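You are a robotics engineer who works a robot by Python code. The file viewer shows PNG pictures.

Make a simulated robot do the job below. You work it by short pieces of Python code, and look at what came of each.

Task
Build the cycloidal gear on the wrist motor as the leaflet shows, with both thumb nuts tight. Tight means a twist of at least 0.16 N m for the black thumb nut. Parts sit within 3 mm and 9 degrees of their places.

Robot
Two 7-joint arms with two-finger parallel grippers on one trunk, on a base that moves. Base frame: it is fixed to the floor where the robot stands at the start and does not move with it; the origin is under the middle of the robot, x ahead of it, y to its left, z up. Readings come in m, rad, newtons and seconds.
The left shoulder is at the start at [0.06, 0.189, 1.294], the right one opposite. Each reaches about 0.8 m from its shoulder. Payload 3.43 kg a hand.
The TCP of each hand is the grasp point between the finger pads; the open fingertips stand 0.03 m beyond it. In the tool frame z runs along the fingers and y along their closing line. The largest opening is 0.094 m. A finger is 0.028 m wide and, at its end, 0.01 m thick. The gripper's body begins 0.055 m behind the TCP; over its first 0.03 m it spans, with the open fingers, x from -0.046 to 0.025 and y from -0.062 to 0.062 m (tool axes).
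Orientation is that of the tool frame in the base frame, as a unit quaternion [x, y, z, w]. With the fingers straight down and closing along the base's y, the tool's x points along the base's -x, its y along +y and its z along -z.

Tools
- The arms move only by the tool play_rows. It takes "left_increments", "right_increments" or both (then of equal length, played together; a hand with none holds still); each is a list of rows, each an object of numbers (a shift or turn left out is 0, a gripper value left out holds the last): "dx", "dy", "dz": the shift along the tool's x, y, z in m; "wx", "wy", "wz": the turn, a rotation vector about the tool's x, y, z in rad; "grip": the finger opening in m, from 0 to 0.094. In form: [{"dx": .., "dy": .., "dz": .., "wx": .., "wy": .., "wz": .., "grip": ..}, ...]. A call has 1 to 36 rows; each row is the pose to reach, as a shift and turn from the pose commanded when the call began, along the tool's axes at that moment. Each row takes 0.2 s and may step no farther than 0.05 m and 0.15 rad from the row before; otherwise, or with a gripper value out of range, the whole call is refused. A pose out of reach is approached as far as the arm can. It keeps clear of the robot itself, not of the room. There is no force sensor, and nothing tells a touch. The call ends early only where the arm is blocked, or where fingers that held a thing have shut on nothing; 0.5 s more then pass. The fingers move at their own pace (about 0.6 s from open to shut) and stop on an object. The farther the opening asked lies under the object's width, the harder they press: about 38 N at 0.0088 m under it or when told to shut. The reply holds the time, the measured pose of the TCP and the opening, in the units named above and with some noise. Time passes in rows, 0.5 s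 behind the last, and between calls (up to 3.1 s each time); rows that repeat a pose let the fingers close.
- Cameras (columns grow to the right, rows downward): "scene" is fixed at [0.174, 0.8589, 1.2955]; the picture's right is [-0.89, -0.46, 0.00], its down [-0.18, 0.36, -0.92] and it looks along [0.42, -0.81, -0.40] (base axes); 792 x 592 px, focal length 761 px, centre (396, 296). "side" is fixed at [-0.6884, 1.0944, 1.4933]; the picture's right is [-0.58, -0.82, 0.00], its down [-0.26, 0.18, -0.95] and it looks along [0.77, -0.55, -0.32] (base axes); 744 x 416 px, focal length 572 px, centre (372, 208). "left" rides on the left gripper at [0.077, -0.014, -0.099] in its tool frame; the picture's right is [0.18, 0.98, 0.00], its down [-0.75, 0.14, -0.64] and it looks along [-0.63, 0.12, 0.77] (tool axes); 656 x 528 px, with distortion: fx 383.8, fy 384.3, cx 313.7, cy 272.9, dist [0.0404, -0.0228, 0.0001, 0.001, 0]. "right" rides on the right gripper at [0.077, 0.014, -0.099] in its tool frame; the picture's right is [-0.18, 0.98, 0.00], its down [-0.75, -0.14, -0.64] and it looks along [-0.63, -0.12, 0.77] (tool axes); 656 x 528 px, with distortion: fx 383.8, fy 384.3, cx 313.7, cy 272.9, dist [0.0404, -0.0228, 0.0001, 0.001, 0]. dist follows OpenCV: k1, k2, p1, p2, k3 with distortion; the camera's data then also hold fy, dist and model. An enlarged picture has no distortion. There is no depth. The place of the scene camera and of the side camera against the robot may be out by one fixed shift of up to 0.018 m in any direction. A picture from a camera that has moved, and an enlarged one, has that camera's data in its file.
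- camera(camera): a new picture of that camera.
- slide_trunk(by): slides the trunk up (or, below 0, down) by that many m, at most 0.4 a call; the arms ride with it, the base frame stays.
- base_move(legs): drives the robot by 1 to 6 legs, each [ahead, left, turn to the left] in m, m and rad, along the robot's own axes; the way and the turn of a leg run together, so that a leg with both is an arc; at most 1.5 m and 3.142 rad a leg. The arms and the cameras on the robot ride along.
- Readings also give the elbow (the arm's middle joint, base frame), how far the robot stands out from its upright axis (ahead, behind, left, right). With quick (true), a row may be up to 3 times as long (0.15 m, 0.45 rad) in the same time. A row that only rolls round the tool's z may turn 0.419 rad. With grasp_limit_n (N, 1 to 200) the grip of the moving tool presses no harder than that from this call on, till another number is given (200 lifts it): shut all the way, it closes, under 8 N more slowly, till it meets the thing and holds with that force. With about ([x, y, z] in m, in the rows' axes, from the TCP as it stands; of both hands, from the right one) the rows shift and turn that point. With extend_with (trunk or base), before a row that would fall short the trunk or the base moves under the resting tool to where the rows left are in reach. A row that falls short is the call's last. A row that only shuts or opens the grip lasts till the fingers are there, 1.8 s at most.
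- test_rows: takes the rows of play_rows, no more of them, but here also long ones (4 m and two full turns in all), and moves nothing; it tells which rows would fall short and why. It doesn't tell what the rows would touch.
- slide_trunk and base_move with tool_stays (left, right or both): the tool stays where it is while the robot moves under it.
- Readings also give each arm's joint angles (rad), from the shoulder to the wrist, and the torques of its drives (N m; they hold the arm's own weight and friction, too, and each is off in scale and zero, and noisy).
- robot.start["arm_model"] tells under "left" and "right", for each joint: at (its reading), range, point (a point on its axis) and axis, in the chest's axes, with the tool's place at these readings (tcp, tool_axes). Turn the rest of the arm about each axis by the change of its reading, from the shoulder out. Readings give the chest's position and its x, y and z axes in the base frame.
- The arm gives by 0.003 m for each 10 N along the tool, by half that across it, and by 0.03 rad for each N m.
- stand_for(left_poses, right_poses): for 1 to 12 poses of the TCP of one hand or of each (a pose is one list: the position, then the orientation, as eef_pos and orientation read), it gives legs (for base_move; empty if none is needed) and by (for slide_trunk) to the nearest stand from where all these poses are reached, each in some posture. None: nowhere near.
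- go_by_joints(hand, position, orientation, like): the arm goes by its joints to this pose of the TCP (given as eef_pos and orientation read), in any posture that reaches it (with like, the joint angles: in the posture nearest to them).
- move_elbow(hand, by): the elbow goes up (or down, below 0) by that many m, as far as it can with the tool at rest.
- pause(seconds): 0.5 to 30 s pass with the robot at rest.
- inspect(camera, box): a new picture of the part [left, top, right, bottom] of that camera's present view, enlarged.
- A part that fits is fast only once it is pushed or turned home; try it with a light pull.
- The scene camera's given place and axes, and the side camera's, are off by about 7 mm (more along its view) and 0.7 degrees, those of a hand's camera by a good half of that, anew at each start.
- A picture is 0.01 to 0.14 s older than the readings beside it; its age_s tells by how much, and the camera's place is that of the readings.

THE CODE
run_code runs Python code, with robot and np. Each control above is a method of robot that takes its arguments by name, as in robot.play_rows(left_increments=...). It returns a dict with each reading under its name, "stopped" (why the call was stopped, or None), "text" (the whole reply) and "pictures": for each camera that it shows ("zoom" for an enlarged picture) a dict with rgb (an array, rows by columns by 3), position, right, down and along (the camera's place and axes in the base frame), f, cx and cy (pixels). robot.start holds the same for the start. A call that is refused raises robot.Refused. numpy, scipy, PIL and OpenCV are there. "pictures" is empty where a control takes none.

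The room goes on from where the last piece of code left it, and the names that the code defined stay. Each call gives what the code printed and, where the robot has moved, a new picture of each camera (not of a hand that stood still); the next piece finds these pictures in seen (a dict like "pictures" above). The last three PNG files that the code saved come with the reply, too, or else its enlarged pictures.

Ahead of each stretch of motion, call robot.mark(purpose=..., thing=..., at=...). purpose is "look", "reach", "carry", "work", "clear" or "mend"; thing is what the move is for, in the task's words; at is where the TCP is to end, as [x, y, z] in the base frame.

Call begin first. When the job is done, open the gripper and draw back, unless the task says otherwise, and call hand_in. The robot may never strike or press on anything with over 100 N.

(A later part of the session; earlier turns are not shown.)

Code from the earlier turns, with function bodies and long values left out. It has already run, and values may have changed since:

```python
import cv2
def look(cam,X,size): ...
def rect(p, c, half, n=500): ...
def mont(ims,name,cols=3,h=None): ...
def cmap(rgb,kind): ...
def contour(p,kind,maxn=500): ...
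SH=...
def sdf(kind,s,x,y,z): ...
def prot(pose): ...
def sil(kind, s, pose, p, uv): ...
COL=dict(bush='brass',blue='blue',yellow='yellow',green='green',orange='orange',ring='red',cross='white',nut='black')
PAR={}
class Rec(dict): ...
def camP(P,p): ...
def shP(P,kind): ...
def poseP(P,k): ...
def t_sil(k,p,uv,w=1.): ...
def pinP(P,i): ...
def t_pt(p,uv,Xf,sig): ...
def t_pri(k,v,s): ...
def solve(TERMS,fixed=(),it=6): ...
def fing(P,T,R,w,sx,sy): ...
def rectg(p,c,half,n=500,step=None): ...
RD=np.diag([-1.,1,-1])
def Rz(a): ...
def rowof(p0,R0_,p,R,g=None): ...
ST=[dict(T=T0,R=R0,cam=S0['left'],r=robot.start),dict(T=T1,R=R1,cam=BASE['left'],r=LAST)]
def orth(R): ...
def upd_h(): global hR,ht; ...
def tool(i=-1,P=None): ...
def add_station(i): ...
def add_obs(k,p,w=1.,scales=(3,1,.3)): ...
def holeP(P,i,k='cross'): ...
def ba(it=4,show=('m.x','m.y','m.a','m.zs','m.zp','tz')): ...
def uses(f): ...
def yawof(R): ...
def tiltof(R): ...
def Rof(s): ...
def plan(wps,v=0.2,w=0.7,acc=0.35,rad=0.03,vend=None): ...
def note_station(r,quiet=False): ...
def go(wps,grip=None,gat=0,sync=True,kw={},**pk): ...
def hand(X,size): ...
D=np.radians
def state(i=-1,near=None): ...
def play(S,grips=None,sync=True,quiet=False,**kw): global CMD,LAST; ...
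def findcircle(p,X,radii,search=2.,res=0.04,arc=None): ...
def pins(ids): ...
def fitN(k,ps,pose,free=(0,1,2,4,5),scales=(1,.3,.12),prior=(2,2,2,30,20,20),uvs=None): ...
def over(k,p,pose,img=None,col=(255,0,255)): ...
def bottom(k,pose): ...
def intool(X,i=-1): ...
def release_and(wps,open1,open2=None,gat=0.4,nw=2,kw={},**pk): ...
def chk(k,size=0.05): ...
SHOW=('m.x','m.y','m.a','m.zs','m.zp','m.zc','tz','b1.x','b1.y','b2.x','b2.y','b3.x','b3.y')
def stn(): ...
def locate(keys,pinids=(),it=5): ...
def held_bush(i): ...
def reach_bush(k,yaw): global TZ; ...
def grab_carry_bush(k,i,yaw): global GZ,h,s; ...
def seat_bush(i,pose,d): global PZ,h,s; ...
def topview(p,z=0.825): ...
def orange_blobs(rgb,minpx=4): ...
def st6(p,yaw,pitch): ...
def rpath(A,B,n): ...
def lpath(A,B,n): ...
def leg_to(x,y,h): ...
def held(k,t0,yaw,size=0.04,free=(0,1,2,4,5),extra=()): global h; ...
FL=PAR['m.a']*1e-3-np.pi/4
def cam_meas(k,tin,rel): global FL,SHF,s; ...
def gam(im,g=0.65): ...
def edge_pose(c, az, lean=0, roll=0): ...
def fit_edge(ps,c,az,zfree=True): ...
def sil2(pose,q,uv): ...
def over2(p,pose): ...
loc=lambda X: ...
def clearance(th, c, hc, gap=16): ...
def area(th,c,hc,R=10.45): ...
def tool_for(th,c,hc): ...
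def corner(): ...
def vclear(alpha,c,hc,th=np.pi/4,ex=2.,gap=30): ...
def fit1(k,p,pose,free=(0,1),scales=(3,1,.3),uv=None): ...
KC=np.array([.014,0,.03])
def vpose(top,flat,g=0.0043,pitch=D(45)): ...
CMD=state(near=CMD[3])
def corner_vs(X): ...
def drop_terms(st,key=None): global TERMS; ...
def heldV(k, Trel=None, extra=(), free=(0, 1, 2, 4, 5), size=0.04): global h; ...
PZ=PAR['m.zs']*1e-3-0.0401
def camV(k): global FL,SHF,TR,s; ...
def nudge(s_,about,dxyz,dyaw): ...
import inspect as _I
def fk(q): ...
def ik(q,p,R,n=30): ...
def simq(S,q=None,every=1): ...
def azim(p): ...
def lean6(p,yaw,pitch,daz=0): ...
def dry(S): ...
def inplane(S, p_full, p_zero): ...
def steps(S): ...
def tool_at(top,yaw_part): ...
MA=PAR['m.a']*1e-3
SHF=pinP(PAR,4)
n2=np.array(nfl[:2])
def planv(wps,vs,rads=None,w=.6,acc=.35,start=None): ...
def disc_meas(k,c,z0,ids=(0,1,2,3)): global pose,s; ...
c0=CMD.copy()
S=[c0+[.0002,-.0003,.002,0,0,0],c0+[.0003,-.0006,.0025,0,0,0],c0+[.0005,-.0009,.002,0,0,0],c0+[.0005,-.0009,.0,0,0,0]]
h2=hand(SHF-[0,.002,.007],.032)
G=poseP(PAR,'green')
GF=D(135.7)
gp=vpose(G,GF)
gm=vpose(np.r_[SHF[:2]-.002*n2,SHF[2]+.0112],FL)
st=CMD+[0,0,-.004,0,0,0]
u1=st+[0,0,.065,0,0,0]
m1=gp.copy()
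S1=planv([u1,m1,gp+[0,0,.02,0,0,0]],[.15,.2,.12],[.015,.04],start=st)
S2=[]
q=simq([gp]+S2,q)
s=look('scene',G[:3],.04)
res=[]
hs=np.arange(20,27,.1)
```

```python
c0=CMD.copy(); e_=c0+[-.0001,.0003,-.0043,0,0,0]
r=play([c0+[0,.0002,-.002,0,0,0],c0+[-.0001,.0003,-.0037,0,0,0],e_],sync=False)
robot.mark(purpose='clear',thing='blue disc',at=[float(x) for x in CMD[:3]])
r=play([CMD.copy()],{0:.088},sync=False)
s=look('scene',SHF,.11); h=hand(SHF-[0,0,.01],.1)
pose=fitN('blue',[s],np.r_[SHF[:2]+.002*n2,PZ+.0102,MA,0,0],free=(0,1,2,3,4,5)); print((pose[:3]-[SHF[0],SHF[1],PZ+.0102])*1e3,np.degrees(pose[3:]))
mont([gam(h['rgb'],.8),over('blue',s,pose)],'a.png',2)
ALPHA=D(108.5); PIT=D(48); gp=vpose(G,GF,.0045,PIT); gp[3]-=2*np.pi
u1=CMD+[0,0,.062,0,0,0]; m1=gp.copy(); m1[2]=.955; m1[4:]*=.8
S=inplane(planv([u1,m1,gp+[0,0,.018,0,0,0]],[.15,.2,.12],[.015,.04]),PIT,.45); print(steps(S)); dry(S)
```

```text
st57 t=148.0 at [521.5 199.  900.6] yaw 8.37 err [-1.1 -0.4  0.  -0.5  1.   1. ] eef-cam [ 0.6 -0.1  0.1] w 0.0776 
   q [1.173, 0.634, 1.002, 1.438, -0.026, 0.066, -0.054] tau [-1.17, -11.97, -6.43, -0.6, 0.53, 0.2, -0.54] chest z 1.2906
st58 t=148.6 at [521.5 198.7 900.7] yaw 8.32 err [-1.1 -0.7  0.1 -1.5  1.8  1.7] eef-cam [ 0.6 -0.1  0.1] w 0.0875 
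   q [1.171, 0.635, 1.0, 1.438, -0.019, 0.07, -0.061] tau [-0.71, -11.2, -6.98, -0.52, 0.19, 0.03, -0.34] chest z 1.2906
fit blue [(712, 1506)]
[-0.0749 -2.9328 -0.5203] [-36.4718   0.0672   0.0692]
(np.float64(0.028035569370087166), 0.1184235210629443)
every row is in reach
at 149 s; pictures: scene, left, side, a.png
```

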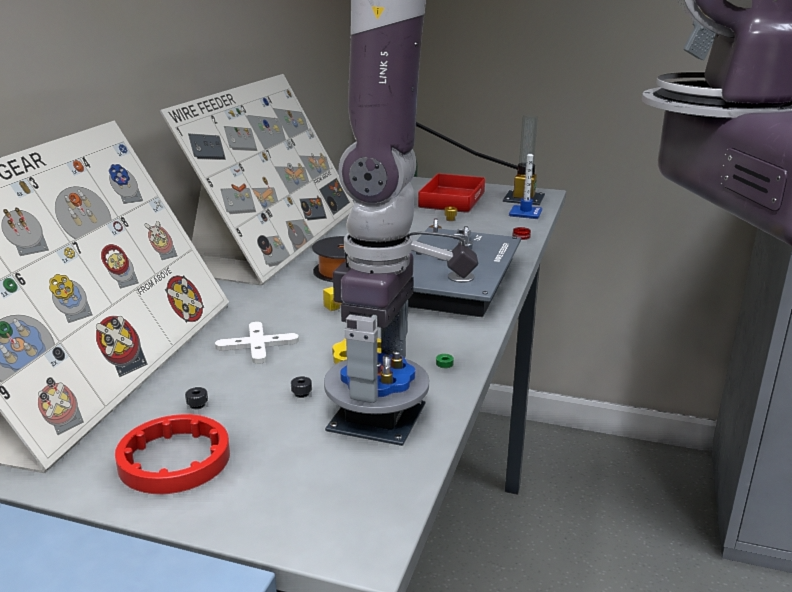

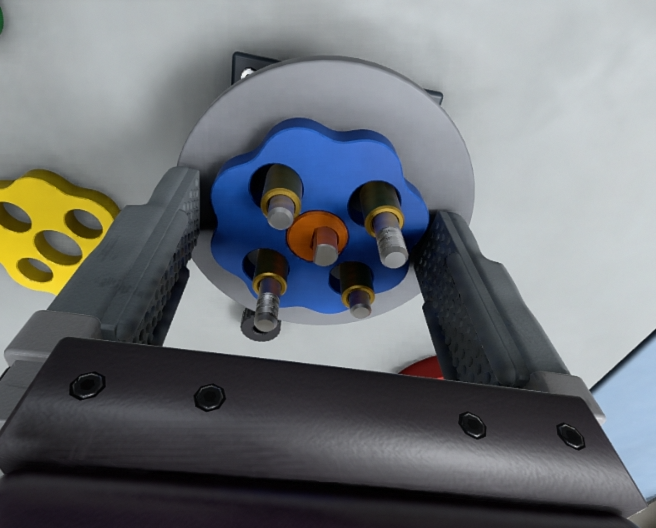

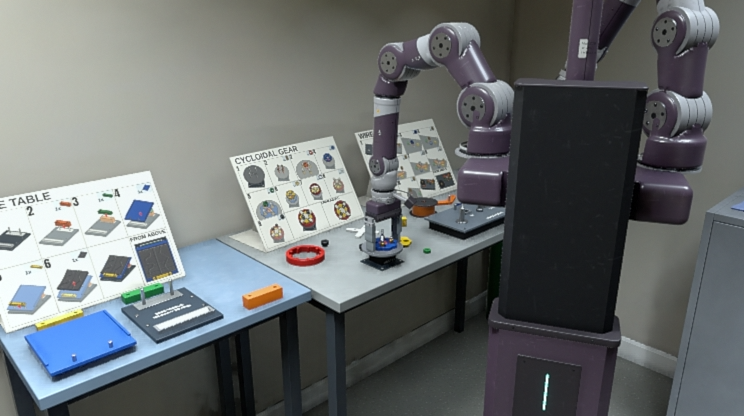

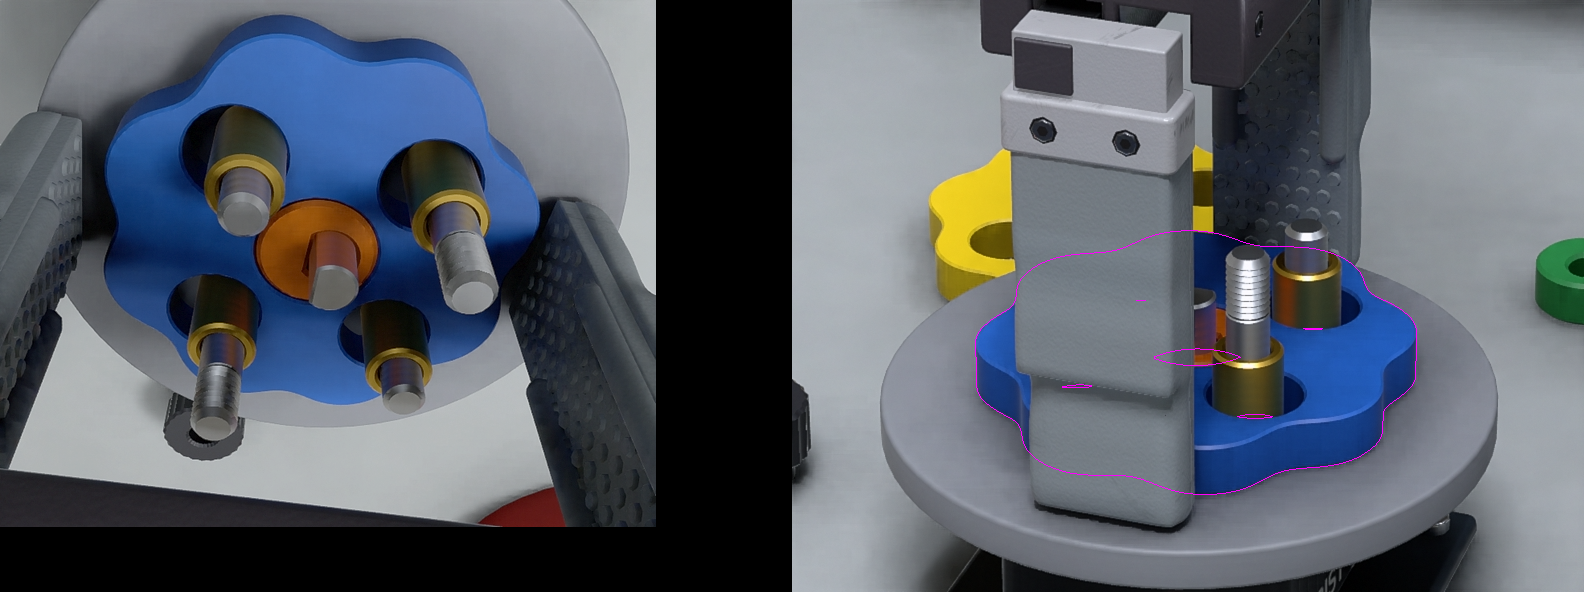

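```python
v=pins([0,1,2,3,4]); upd_h(); ba(4,SHOW); SHF=pinP(PAR,4)
h2=hand(SHF-[0,0,.004],.032); q=camP(PAR,h2)
def dshape(im,c,half,yaw,r,fl,col=(255,0,255),ro=None,n=500):
    im=im.copy(); t=np.linspace(0,2*np.pi,200); 
    def dr(P):
        uv=np.stack([(half-P[:,1])/(2*half)*n-.5,(half-P[:,0])/(2*half)*n-.5],1); cv2.polylines(im,[(uv*16).astype(np.int32)],True,col,1,cv2.LINE_AA,4)
    dr(np.stack([np.minimum(r*np.cos(t),fl),r*np.sin(t)],1)@Rz(yaw)[:2,:2].T+c)
    if ro: dr(np.stack([ro*np.cos(t),ro*np.sin(t)],1))
    return im
i1=dshape(gam(rect(q,SHF,.007),.8),[0,0],7,FL,4.4,2.5); i2=dshape(gam(rect(q,np.r_[SHF[:2],PZ+.01],.016),.6),2.2*n2,16,FL,10.6,20)
robot.mark(purpose='reach',thing='green cam',at=[float(x) for x in gp[:3]])
gi=int(np.argmax(S[:,2]>.955))+1
r=play(S,{gi:.042})
locate(['green']); G=poseP(PAR,'green'); corner_vs(G); h=hand(G[:3]-[0,0,.004],.04)
mont([i1,i2,dshape(gam(rect(camP(PAR,h),G,.0125),.6),2.2*np.array([np.cos(GF),np.sin(GF)]),12.5,GF,6.1,4.1,ro=10.6)],'a.png',3)
```

```text
pin 0 [ 3.99 -1.36 -0.32  2.95]
pin 1 [ 2.9  -1.36 -0.44  3.  ]
pin 2 [ 4.84 -1.24 -0.48  2.95]
pin 3 [ 2.57 -1.18 -0.3   3.  ]
pin 4 [ 3.61 -1.66 -0.26  4.75]
cost 739.1 m.x=523.10(0.21) m.y=202.47(0.18) m.a=-635.59(0.95) m.zs=910.04(0.24) m.zp=898.08(0.25) m.zc=889.33(0.27) tz=819.78(0.25) b1.x=433.43(0.25) b1.y=389.45(0.23) b2.x=457.83(0.23) b2.y=320.75(0.21) b3.x=493.20(0.23) b3.y=279.28(0.20)
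left [ 0.0548 -2.7287 -0.0824  4.8542 -3.6018  0.8768] scene [-2.2375 -2.0298 15.3233 -3.0093 14.648  -0.7899]
st59 t=152.1 at [492.5  59.9 873.8] yaw -25.68 err [ 0.6 -0.2 -0.1  2.1  1.  -4.7] eef-cam [ 0.5 -0.4  0.3] w 0.0425 
   q [0.913, 0.833, 1.433, 1.337, -0.319, -1.276, -0.19] tau [-0.74, -8.6, -3.24, 1.07, -0.1, -0.91, -0.32] chest z 1.2894
green left [-0.8  0.3  0.   0. ] 688 0.15
cost 742.4 m.x=523.12(0.21) m.y=202.45(0.18) m.a=-635.60(0.95) m.zs=910.04(0.24) m.zp=898.08(0.24) m.zc=889.32(0.26) tz=819.78(0.24) b1.x=433.46(0.25) b1.y=389.44(0.23) b2.x=457.86(0.24) b2.y=320.74(0.20) b3.x=493.22(0.23) b3.y=279.27(0.20)
left [ 0.0425 -2.7162 -0.0934  4.8354 -3.591   0.9052] scene [-2.2488 -2.0345 15.3416 -3.0116 14.6481 -0.7532]
station [-0.09  0.43 -0.89 -0.52 -0.11  0.18] [-0.84  0.52  0.17]
target-corner world [  0.5369  -0.5026 -13.7185] fwd,left [ 0.7016 -0.2207] yaw -25.651231537487117 pitch 48.293899935373574 roll 0.05428712552466841
at 152 s; pictures: scene, left, side, a.png
```

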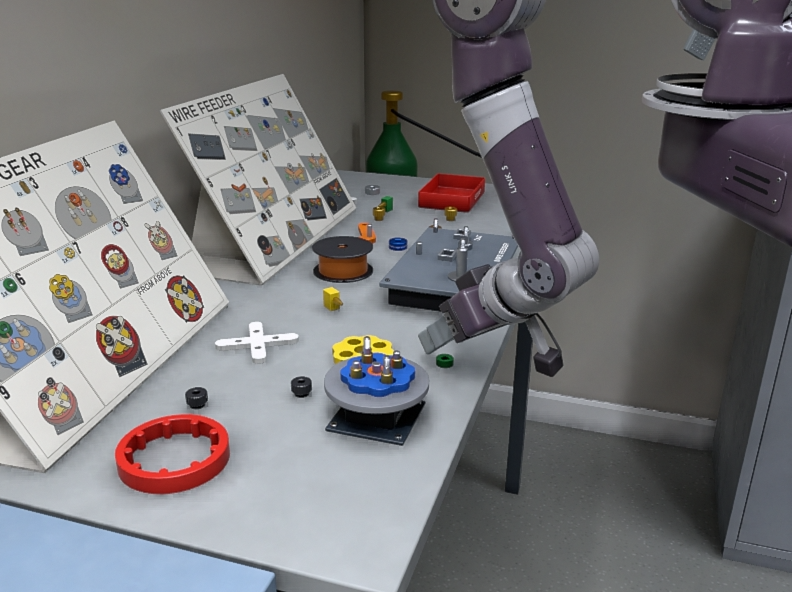

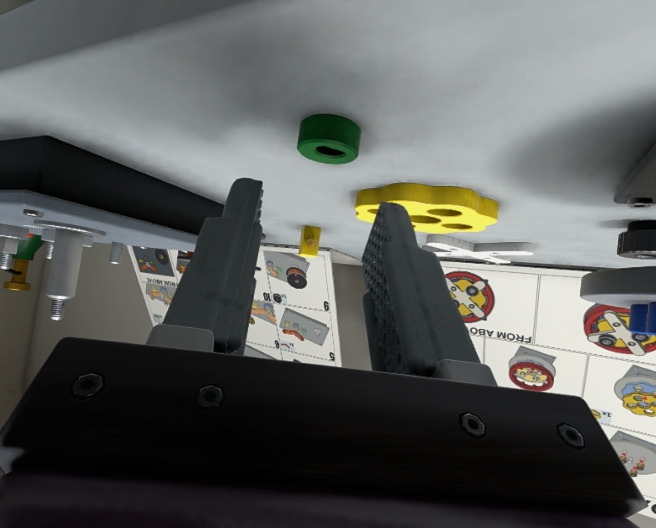

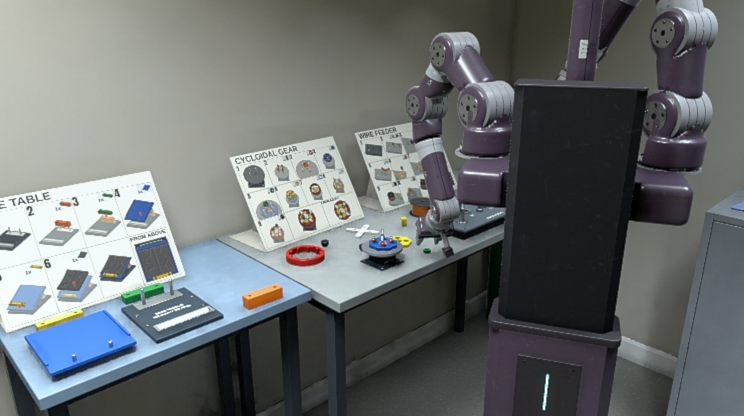

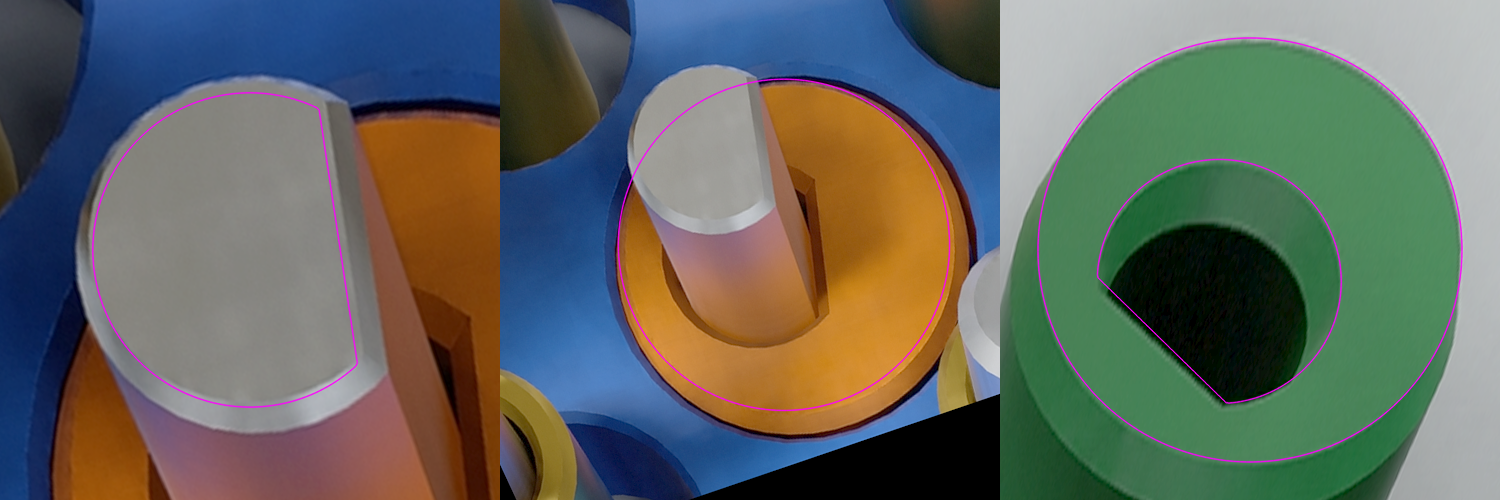

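```python
SH['green']['ex']=2.2; SH['orange']['ex']=-2.2
dv=corner_vs(G); fw=np.array([np.cos(CMD[3]),np.sin(CMD[3]),0]); g=CMD.copy(); g[:3]+=dv-.0003*fw-[0,0,.0046]
S=list(planv([g],[.06]))+[g]; r=play(S,{len(S)-1:0.0},sync=False,grasp_limit_n=12)
add_station(len(ST)-1); p_,R_=tool(-1,PAR); TR=(R_.T@(G[:3]-p_),R_.T@prot(np.r_[G[:3],GF,0,0]))
s=look('scene',G[:3],.06); pose,TR=heldV('green',TR,[s],free=(0,1,2))
mont([over('green',h,pose,gam(h['rgb'],.7)),over('green',s,pose),dshape(gam(rect(camP(PAR,h),pose,.0125),.6),2.2*np.array([np.cos(GF),np.sin(GF)]),12.5,GF,6.0,4.2,ro=10.6)],'a.png',3); print((pose[:3]-G[:3])*1e3)
```

```text
target-corner world [  0.5369  -0.5026 -13.7185] fwd,left [ 0.7016 -0.2207] yaw -25.651231537487117 pitch 48.293899935373574 roll 0.05428712552466841
st60 t=154.6 at [492.3  58.8 855.3] yaw -25.72 err [-0.  -0.8 -0.2  0.9 -0.4 -0.2] eef-cam [-0.6 -0.4  0.7] w 0.0222 
   q [0.902, 0.918, 1.419, 1.26, -0.314, -1.269, -0.183] tau [-1.05, -9.11, -2.9, 1.4, -0.02, -0.88, -0.26] chest z 1.2894
fit green [(172, 1546), (82, 439)]
in tool [10.5809 -0.4426 25.7735] tilt deg [-0.  0.] above corner [-0.9643 -0.0229  5.3684]
[-0.0195 -0.795  -0.3767]
at 155 s; pictures: scene, left, side
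```

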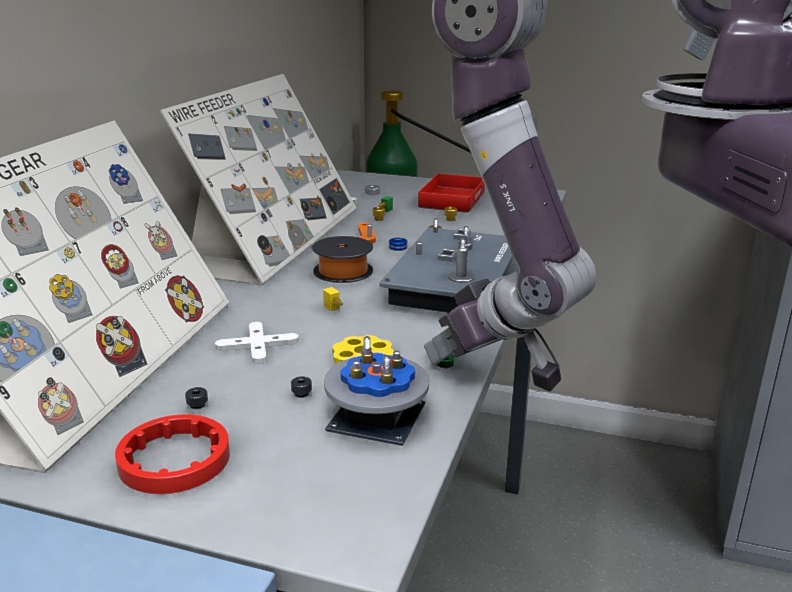

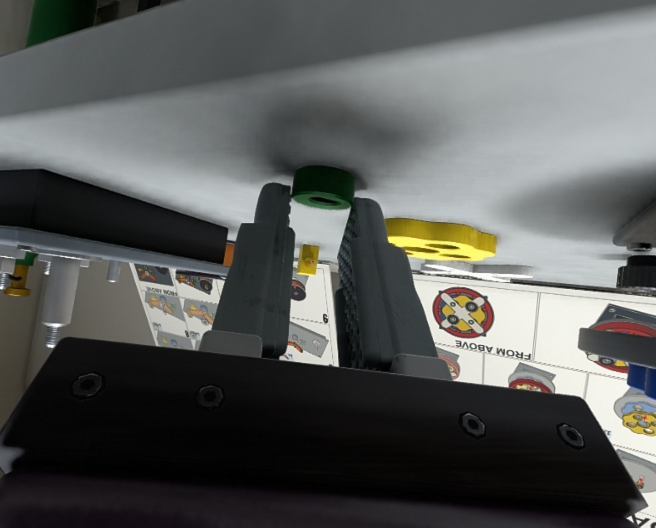

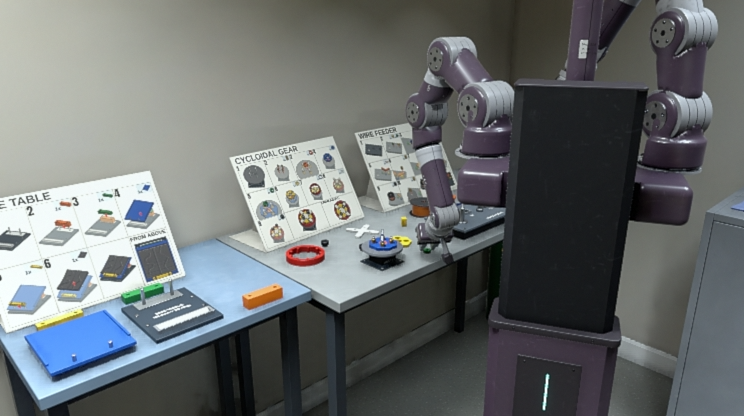

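```python
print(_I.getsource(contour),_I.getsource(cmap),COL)
mont([over('green',h,pose,gam(h['rgb'],.6)),over('green',s,pose,gam(s['rgb'],.7)),dshape(gam(rect(camP(PAR,h),pose,.0125),.6),2.2*np.array([np.cos(GF),np.sin(GF)]),12.5,GF,6.0,4.2,ro=10.6)],'a.png',2)
```

```text
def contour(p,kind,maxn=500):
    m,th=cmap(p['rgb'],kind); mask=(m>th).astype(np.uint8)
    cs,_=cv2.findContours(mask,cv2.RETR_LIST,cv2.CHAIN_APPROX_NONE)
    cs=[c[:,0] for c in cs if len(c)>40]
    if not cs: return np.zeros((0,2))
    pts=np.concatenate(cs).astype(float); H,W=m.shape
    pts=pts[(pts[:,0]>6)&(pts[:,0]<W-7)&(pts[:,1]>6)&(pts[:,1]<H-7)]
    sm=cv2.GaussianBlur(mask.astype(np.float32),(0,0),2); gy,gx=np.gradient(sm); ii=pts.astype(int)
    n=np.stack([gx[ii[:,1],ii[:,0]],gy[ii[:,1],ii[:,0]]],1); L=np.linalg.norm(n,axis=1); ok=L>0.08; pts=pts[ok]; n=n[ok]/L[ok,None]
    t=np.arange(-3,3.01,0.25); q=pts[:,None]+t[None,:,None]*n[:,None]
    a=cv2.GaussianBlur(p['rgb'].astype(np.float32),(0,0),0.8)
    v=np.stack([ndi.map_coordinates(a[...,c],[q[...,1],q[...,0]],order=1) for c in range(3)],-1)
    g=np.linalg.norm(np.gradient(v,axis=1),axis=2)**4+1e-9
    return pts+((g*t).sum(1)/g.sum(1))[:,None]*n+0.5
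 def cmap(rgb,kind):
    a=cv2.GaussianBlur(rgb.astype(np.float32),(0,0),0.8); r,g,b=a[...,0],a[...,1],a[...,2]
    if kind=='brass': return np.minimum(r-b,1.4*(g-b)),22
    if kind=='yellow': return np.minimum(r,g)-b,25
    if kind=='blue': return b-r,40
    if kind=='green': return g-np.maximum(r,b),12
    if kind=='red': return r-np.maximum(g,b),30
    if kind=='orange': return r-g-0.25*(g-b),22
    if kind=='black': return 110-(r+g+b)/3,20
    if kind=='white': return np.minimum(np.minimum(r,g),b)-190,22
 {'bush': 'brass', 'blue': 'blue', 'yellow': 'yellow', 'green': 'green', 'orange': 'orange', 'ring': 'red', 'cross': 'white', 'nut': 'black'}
at 155 s; pictures: a.png
```

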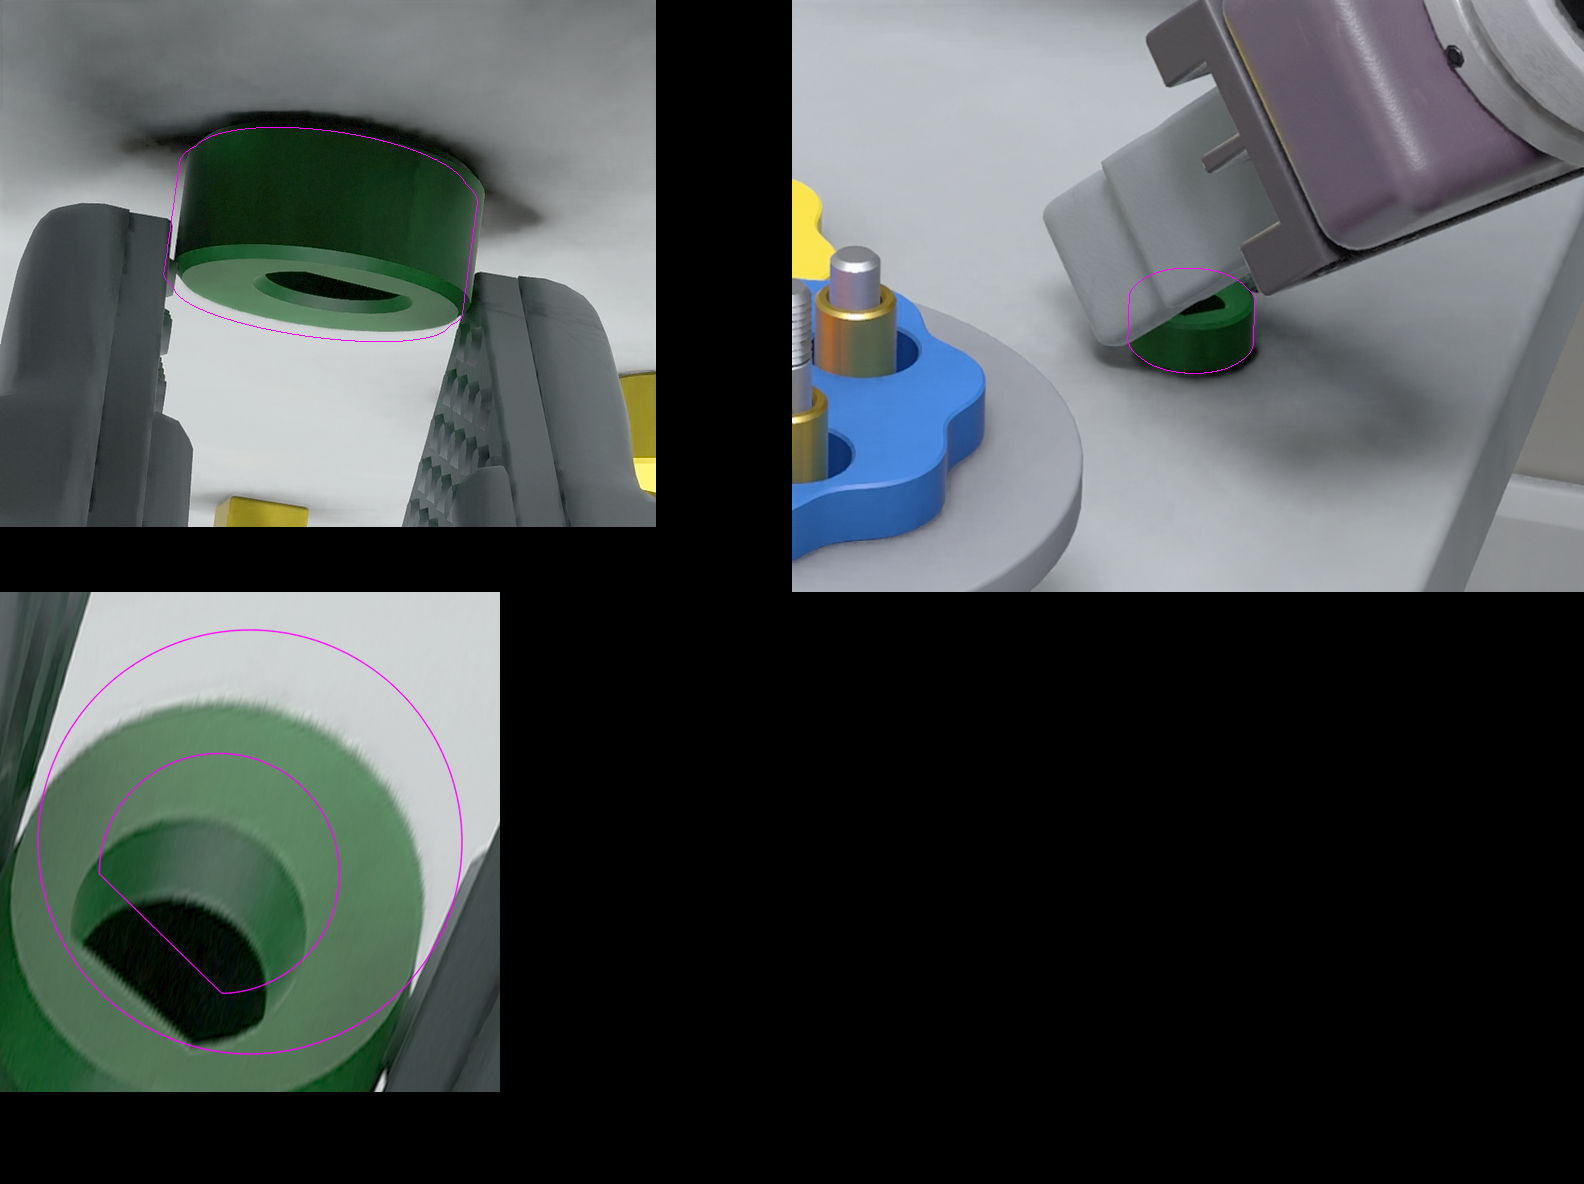

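```python
def bright(p,g=.6): q=dict(p); q['rgb']=gam(p['rgb'],g); return q
def heldV(k,Trel=None,extra=(),free=(0,1,2,4,5),size=.04):
    global h
    add_station(len(ST)-1); p_,R_=tool(-1,PAR); X=p_+R_@Trel[0]; Rw=R_@Trel[1]@RD; h=hand(X-[0,0,.004],size)
    pose=fitN(k,[bright(p) for p in[h,*extra]],np.r_[X,yawof(Rw),tiltof(Rw)],free=free,prior=(1,1,1,30,30,30),scales=(1.5,.6,.3,.12)); T2=(R_.T@(pose[:3]-p_),R_.T@prot(pose))
    print('in tool',T2[0]*1e3,'tilt deg',np.degrees(pose[4:]),'above corner',(pose[:3]-(p_+R_@KC))*1e3); return pose,T2
pose,TR=heldV('green',TR); corner_vs(pose)
mont([over('green',h,pose,gam(h['rgb'],.6)),dshape(gam(rect(camP(PAR,h),pose,.0125),.6),2.2*np.array([np.cos(GF),np.sin(GF)]),12.5,GF,6.0,4.2,ro=10.6)],'a.png',2)
drop_terms(58,'m.zc'); ba(4,SHOW); SHF=pinP(PAR,4); FL=PAR['m.a']*1e-3-np.pi/4
DY=(FL-GF)%(2*np.pi); C0=CMD[:3]+Rof(CMD)@TR[0]; c00=CMD.copy()
def sweep(P): return [nudge(c00,C0,p[:3]-C0,p[3]) for p in P]
ctop=np.r_[SHF[:2]-.0022*n2,SHF[2]+.010+.008]
P=planv([np.r_[C0[:2],.935,.25,0,0],np.r_[ctop[:2],.935,DY,0,0],np.r_[ctop,DY,0,0]],[.15,.2,.05],[.04,.012],start=np.r_[C0,0,0,0],w=.68)
S=sweep(P); print(len(S),steps(S)); print(np.round(S,3)); dry(S)
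```

```text
fit green [(521, 1217)]
in tool [10.896  -0.086  25.9996] tilt deg [0.1909 2.5884] above corner [-0.8476  0.3165  4.9826]
target-corner world [-0.8476  0.3165  4.9826] fwd,left [-0.9009 -0.0832] yaw -25.75453398197473 pitch 48.05788994385187 roll -0.03238462744676741
cost 733.7 m.x=523.12(0.21) m.y=202.45(0.18) m.a=-635.62(0.95) m.zs=910.02(0.24) m.zp=898.06(0.24) m.zc=889.45(0.27) tz=819.77(0.24) b1.x=433.45(0.25) b1.y=389.44(0.22) b2.x=457.85(0.23) b2.y=320.74(0.20) b3.x=493.21(0.23) b3.y=279.27(0.20)
left [ 0.0315 -2.7184 -0.0956  4.8413 -3.5257  0.9437] scene [-2.2362 -2.0517 15.3202 -3.0318 14.6416 -0.7565]
24 (np.float64(0.030151786321280526), 0.1339478673447648)
[[ 0.492  0.059  0.862 -0.434 -0.352 -0.761]
 [ 0.492  0.059  0.883 -0.385 -0.315 -0.777]
 [ 0.492  0.058  0.912 -0.315 -0.26  -0.797]
 [ 0.492  0.058  0.942 -0.229 -0.19  -0.817]
 [ 0.492  0.062  0.959 -0.109 -0.091 -0.834]
 [ 0.493  0.069  0.96   0.024  0.02  -0.838]
 [ 0.494  0.076  0.96   0.158  0.132 -0.828]
 [ 0.496  0.084  0.96   0.292  0.241 -0.803]
 [ 0.498  0.091  0.96   0.426  0.347 -0.764]
 [ 0.5    0.099  0.96   0.56   0.445 -0.711]
 [ 0.502  0.107  0.96   0.694  0.536 -0.645]
 [ 0.504  0.114  0.96   0.827  0.618 -0.567]
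 [ 0.506  0.122  0.96   0.961  0.688 -0.48 ]
 [ 0.509  0.13   0.96   1.095  0.746 -0.384]
 [ 0.512  0.139  0.96   1.229  0.79  -0.281]
 [ 0.514  0.147  0.96   1.363  0.821 -0.173]
 [ 0.517  0.156  0.96   1.497  0.836 -0.061]
 [ 0.52   0.165  0.96   1.631  0.837  0.051]
 [ 0.523  0.174  0.96   1.765  0.823  0.162]
 [ 0.525  0.183  0.96   1.898  0.794  0.27 ]
 [ 0.527  0.191  0.96   2.003  0.761  0.352]
 [ 0.528  0.194  0.949  2.044  0.746  0.382]
 [ 0.528  0.194  0.939  2.044  0.746  0.382]
 [ 0.528  0.194  0.933  2.044  0.746  0.382]]
left hand would fall short: row 5, 6, 7, 8, 9, 10, 11, 12, 13, 14, 15, 16, 17, 18, 19, 20, 21, 22, 23, 24 (row 5: the arm would meet the robot's body; short by 0.006 m and 0.052 rad; another posture of the arm reaches the last pose; with extend_with the robot looks for a place from which the rows are in reach)
at 155 s; pictures: scene, side, a.png
```

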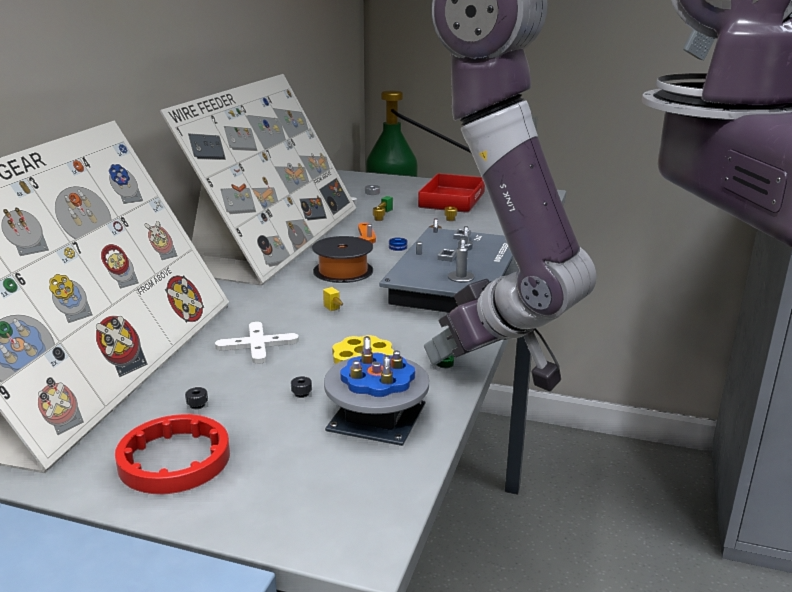

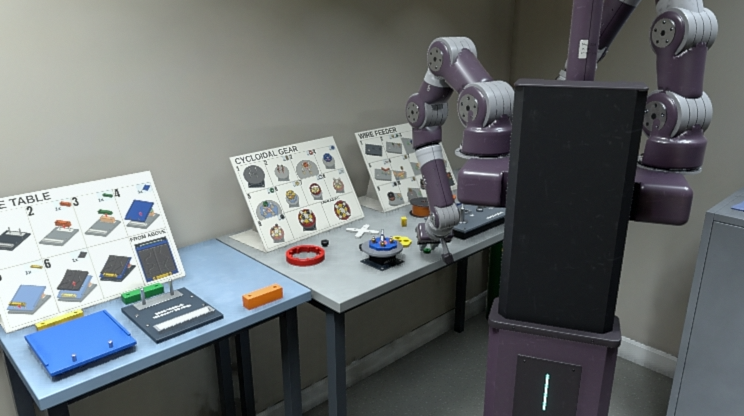

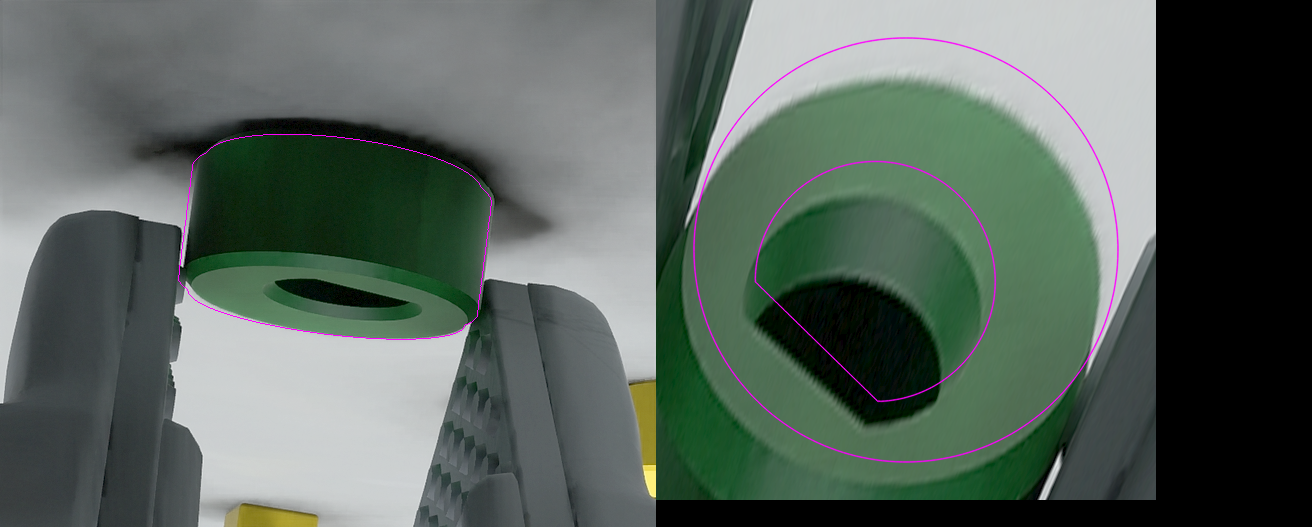

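```python
p_,R_=tool(-1,PAR); TR=(TR[0],R_.T@prot(np.r_[G[:3],GF,0,0])); SH['green']['h']=9.95; SH['green']['ro']=11.29
pose,TR=heldV('green',TR,free=(0,1,2)); corner_vs(pose); C0=CMD[:3]+Rof(CMD)@TR[0]
P=planv([np.r_[C0+[0,0,.025],0,0,0],np.r_[.55,.07,.932,.6,0,0],np.r_[ctop[:2],.935,DY,0,0],np.r_[ctop,DY,0,0]],[.1,.2,.2,.05],[.02,.04,.012],start=np.r_[C0,0,0,0],w=.68)
S=sweep(P); print(len(S),steps(S)); dry(S)
mont([over('green',h,pose,gam(h['rgb'],.6)),dshape(gam(rect(camP(PAR,h),pose,.0125),.6),2.2*np.array([np.cos(GF),np.sin(GF)]),12.5,GF,6.0,4.2,ro=10.6)],'a.png',2)
```

```text
fit green [(487, 1170)]
in tool [11.3321 -0.0623 26.0711] tilt deg [-0.  0.] above corner [-1.052   0.4412  4.6105]
target-corner world [-1.052   0.4412  4.6105] fwd,left [-1.1392 -0.0597] yaw -25.75453398197473 pitch 48.05788994385187 roll -0.03238462744676741
24 (np.float64(0.019724192448975327), 0.13082833294165258)
every row is in reach
at 155 s; pictures: scene, side, a.png
```

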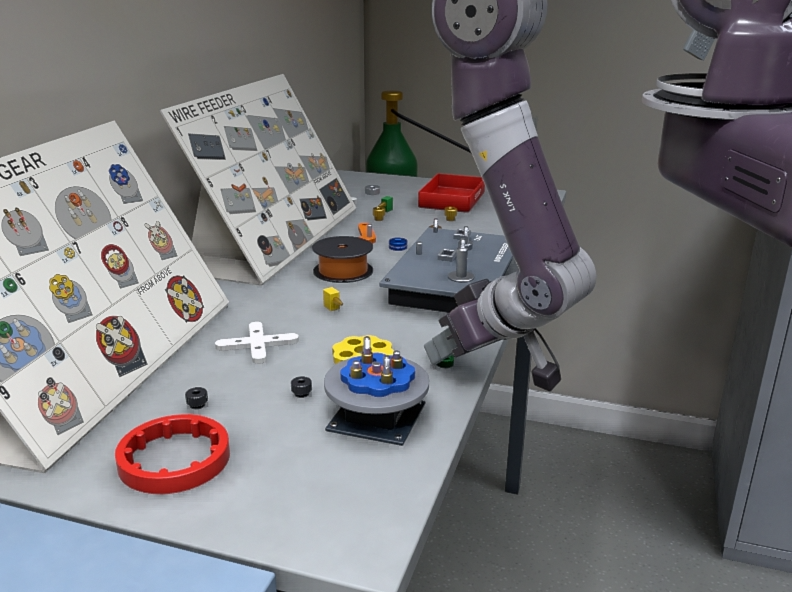

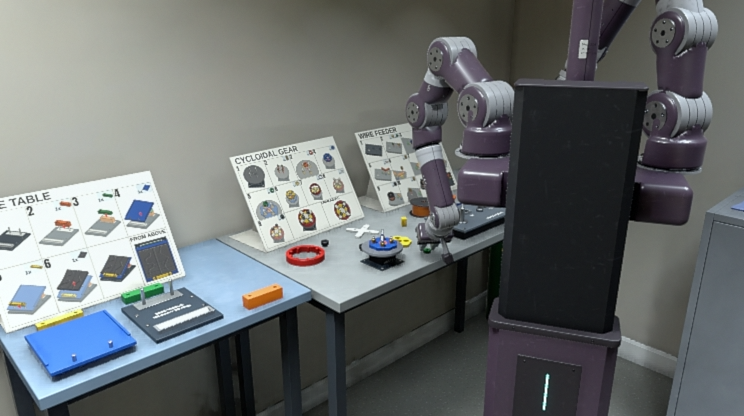

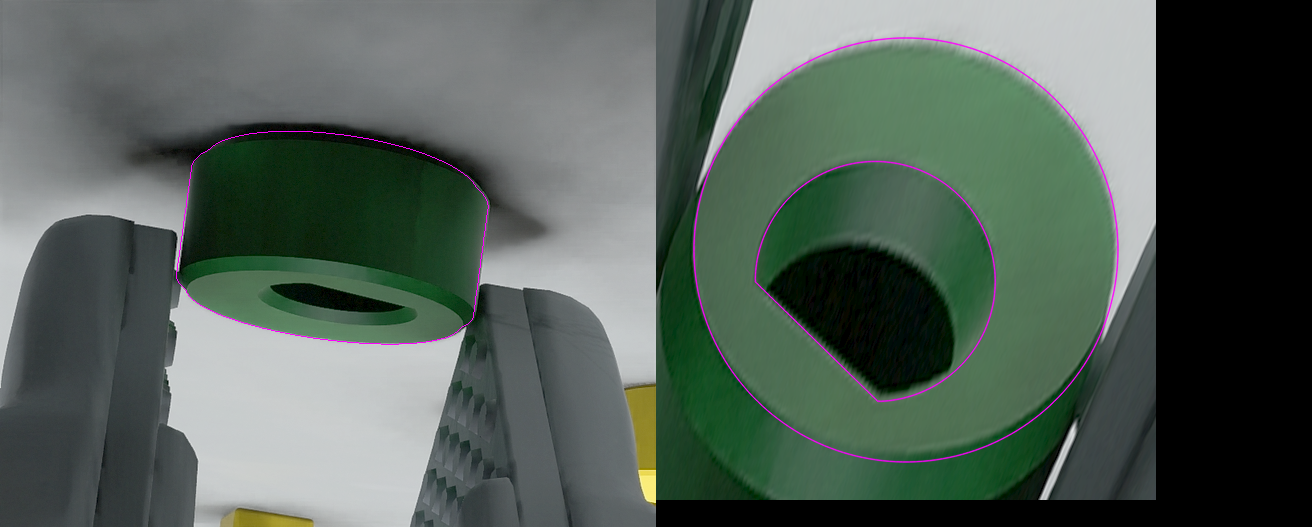

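```python
robot.mark(purpose='carry',thing='green cam',at=[float(x) for x in S[-1][:3]-[0,0,.0105]])
r=play(S,sync=False)
pose,d=camV('green'); corner_vs(pose)
```

```text
st61 t=159.8 at [528.1 193.4 934.6] yaw 117.22 err [-0.1 -0.7  1.3  1.9  2.4 -0. ] eef-cam [ 0.1 -0.3  0.7] w 0.0219 
   q [0.752, 1.002, 0.635, 1.306, 2.353, -0.972, -0.183] tau [-0.63, -14.31, -6.82, -0.63, -0.12, -0.78, -0.25] chest z 1.2896
fit green [(280, 1095), (313, 433)]
in tool [10.8007  0.3683 26.5316] tilt deg [-1.1135 -0.6513] above corner [-0.1306 -0.5677  4.697 ]
shaft - hole bottom [ 0.7915 -0.1125 -8.8194] flat -81.39697658731298 want -81.41821164677087
target-corner world [-0.1306 -0.5677  4.697 ] fwd,left [-0.4455  0.3752] yaw -242.8515599608729 pitch 48.106403191145766 roll -0.0843960497806327
at 160 s; pictures: scene, left, side, a.png
```

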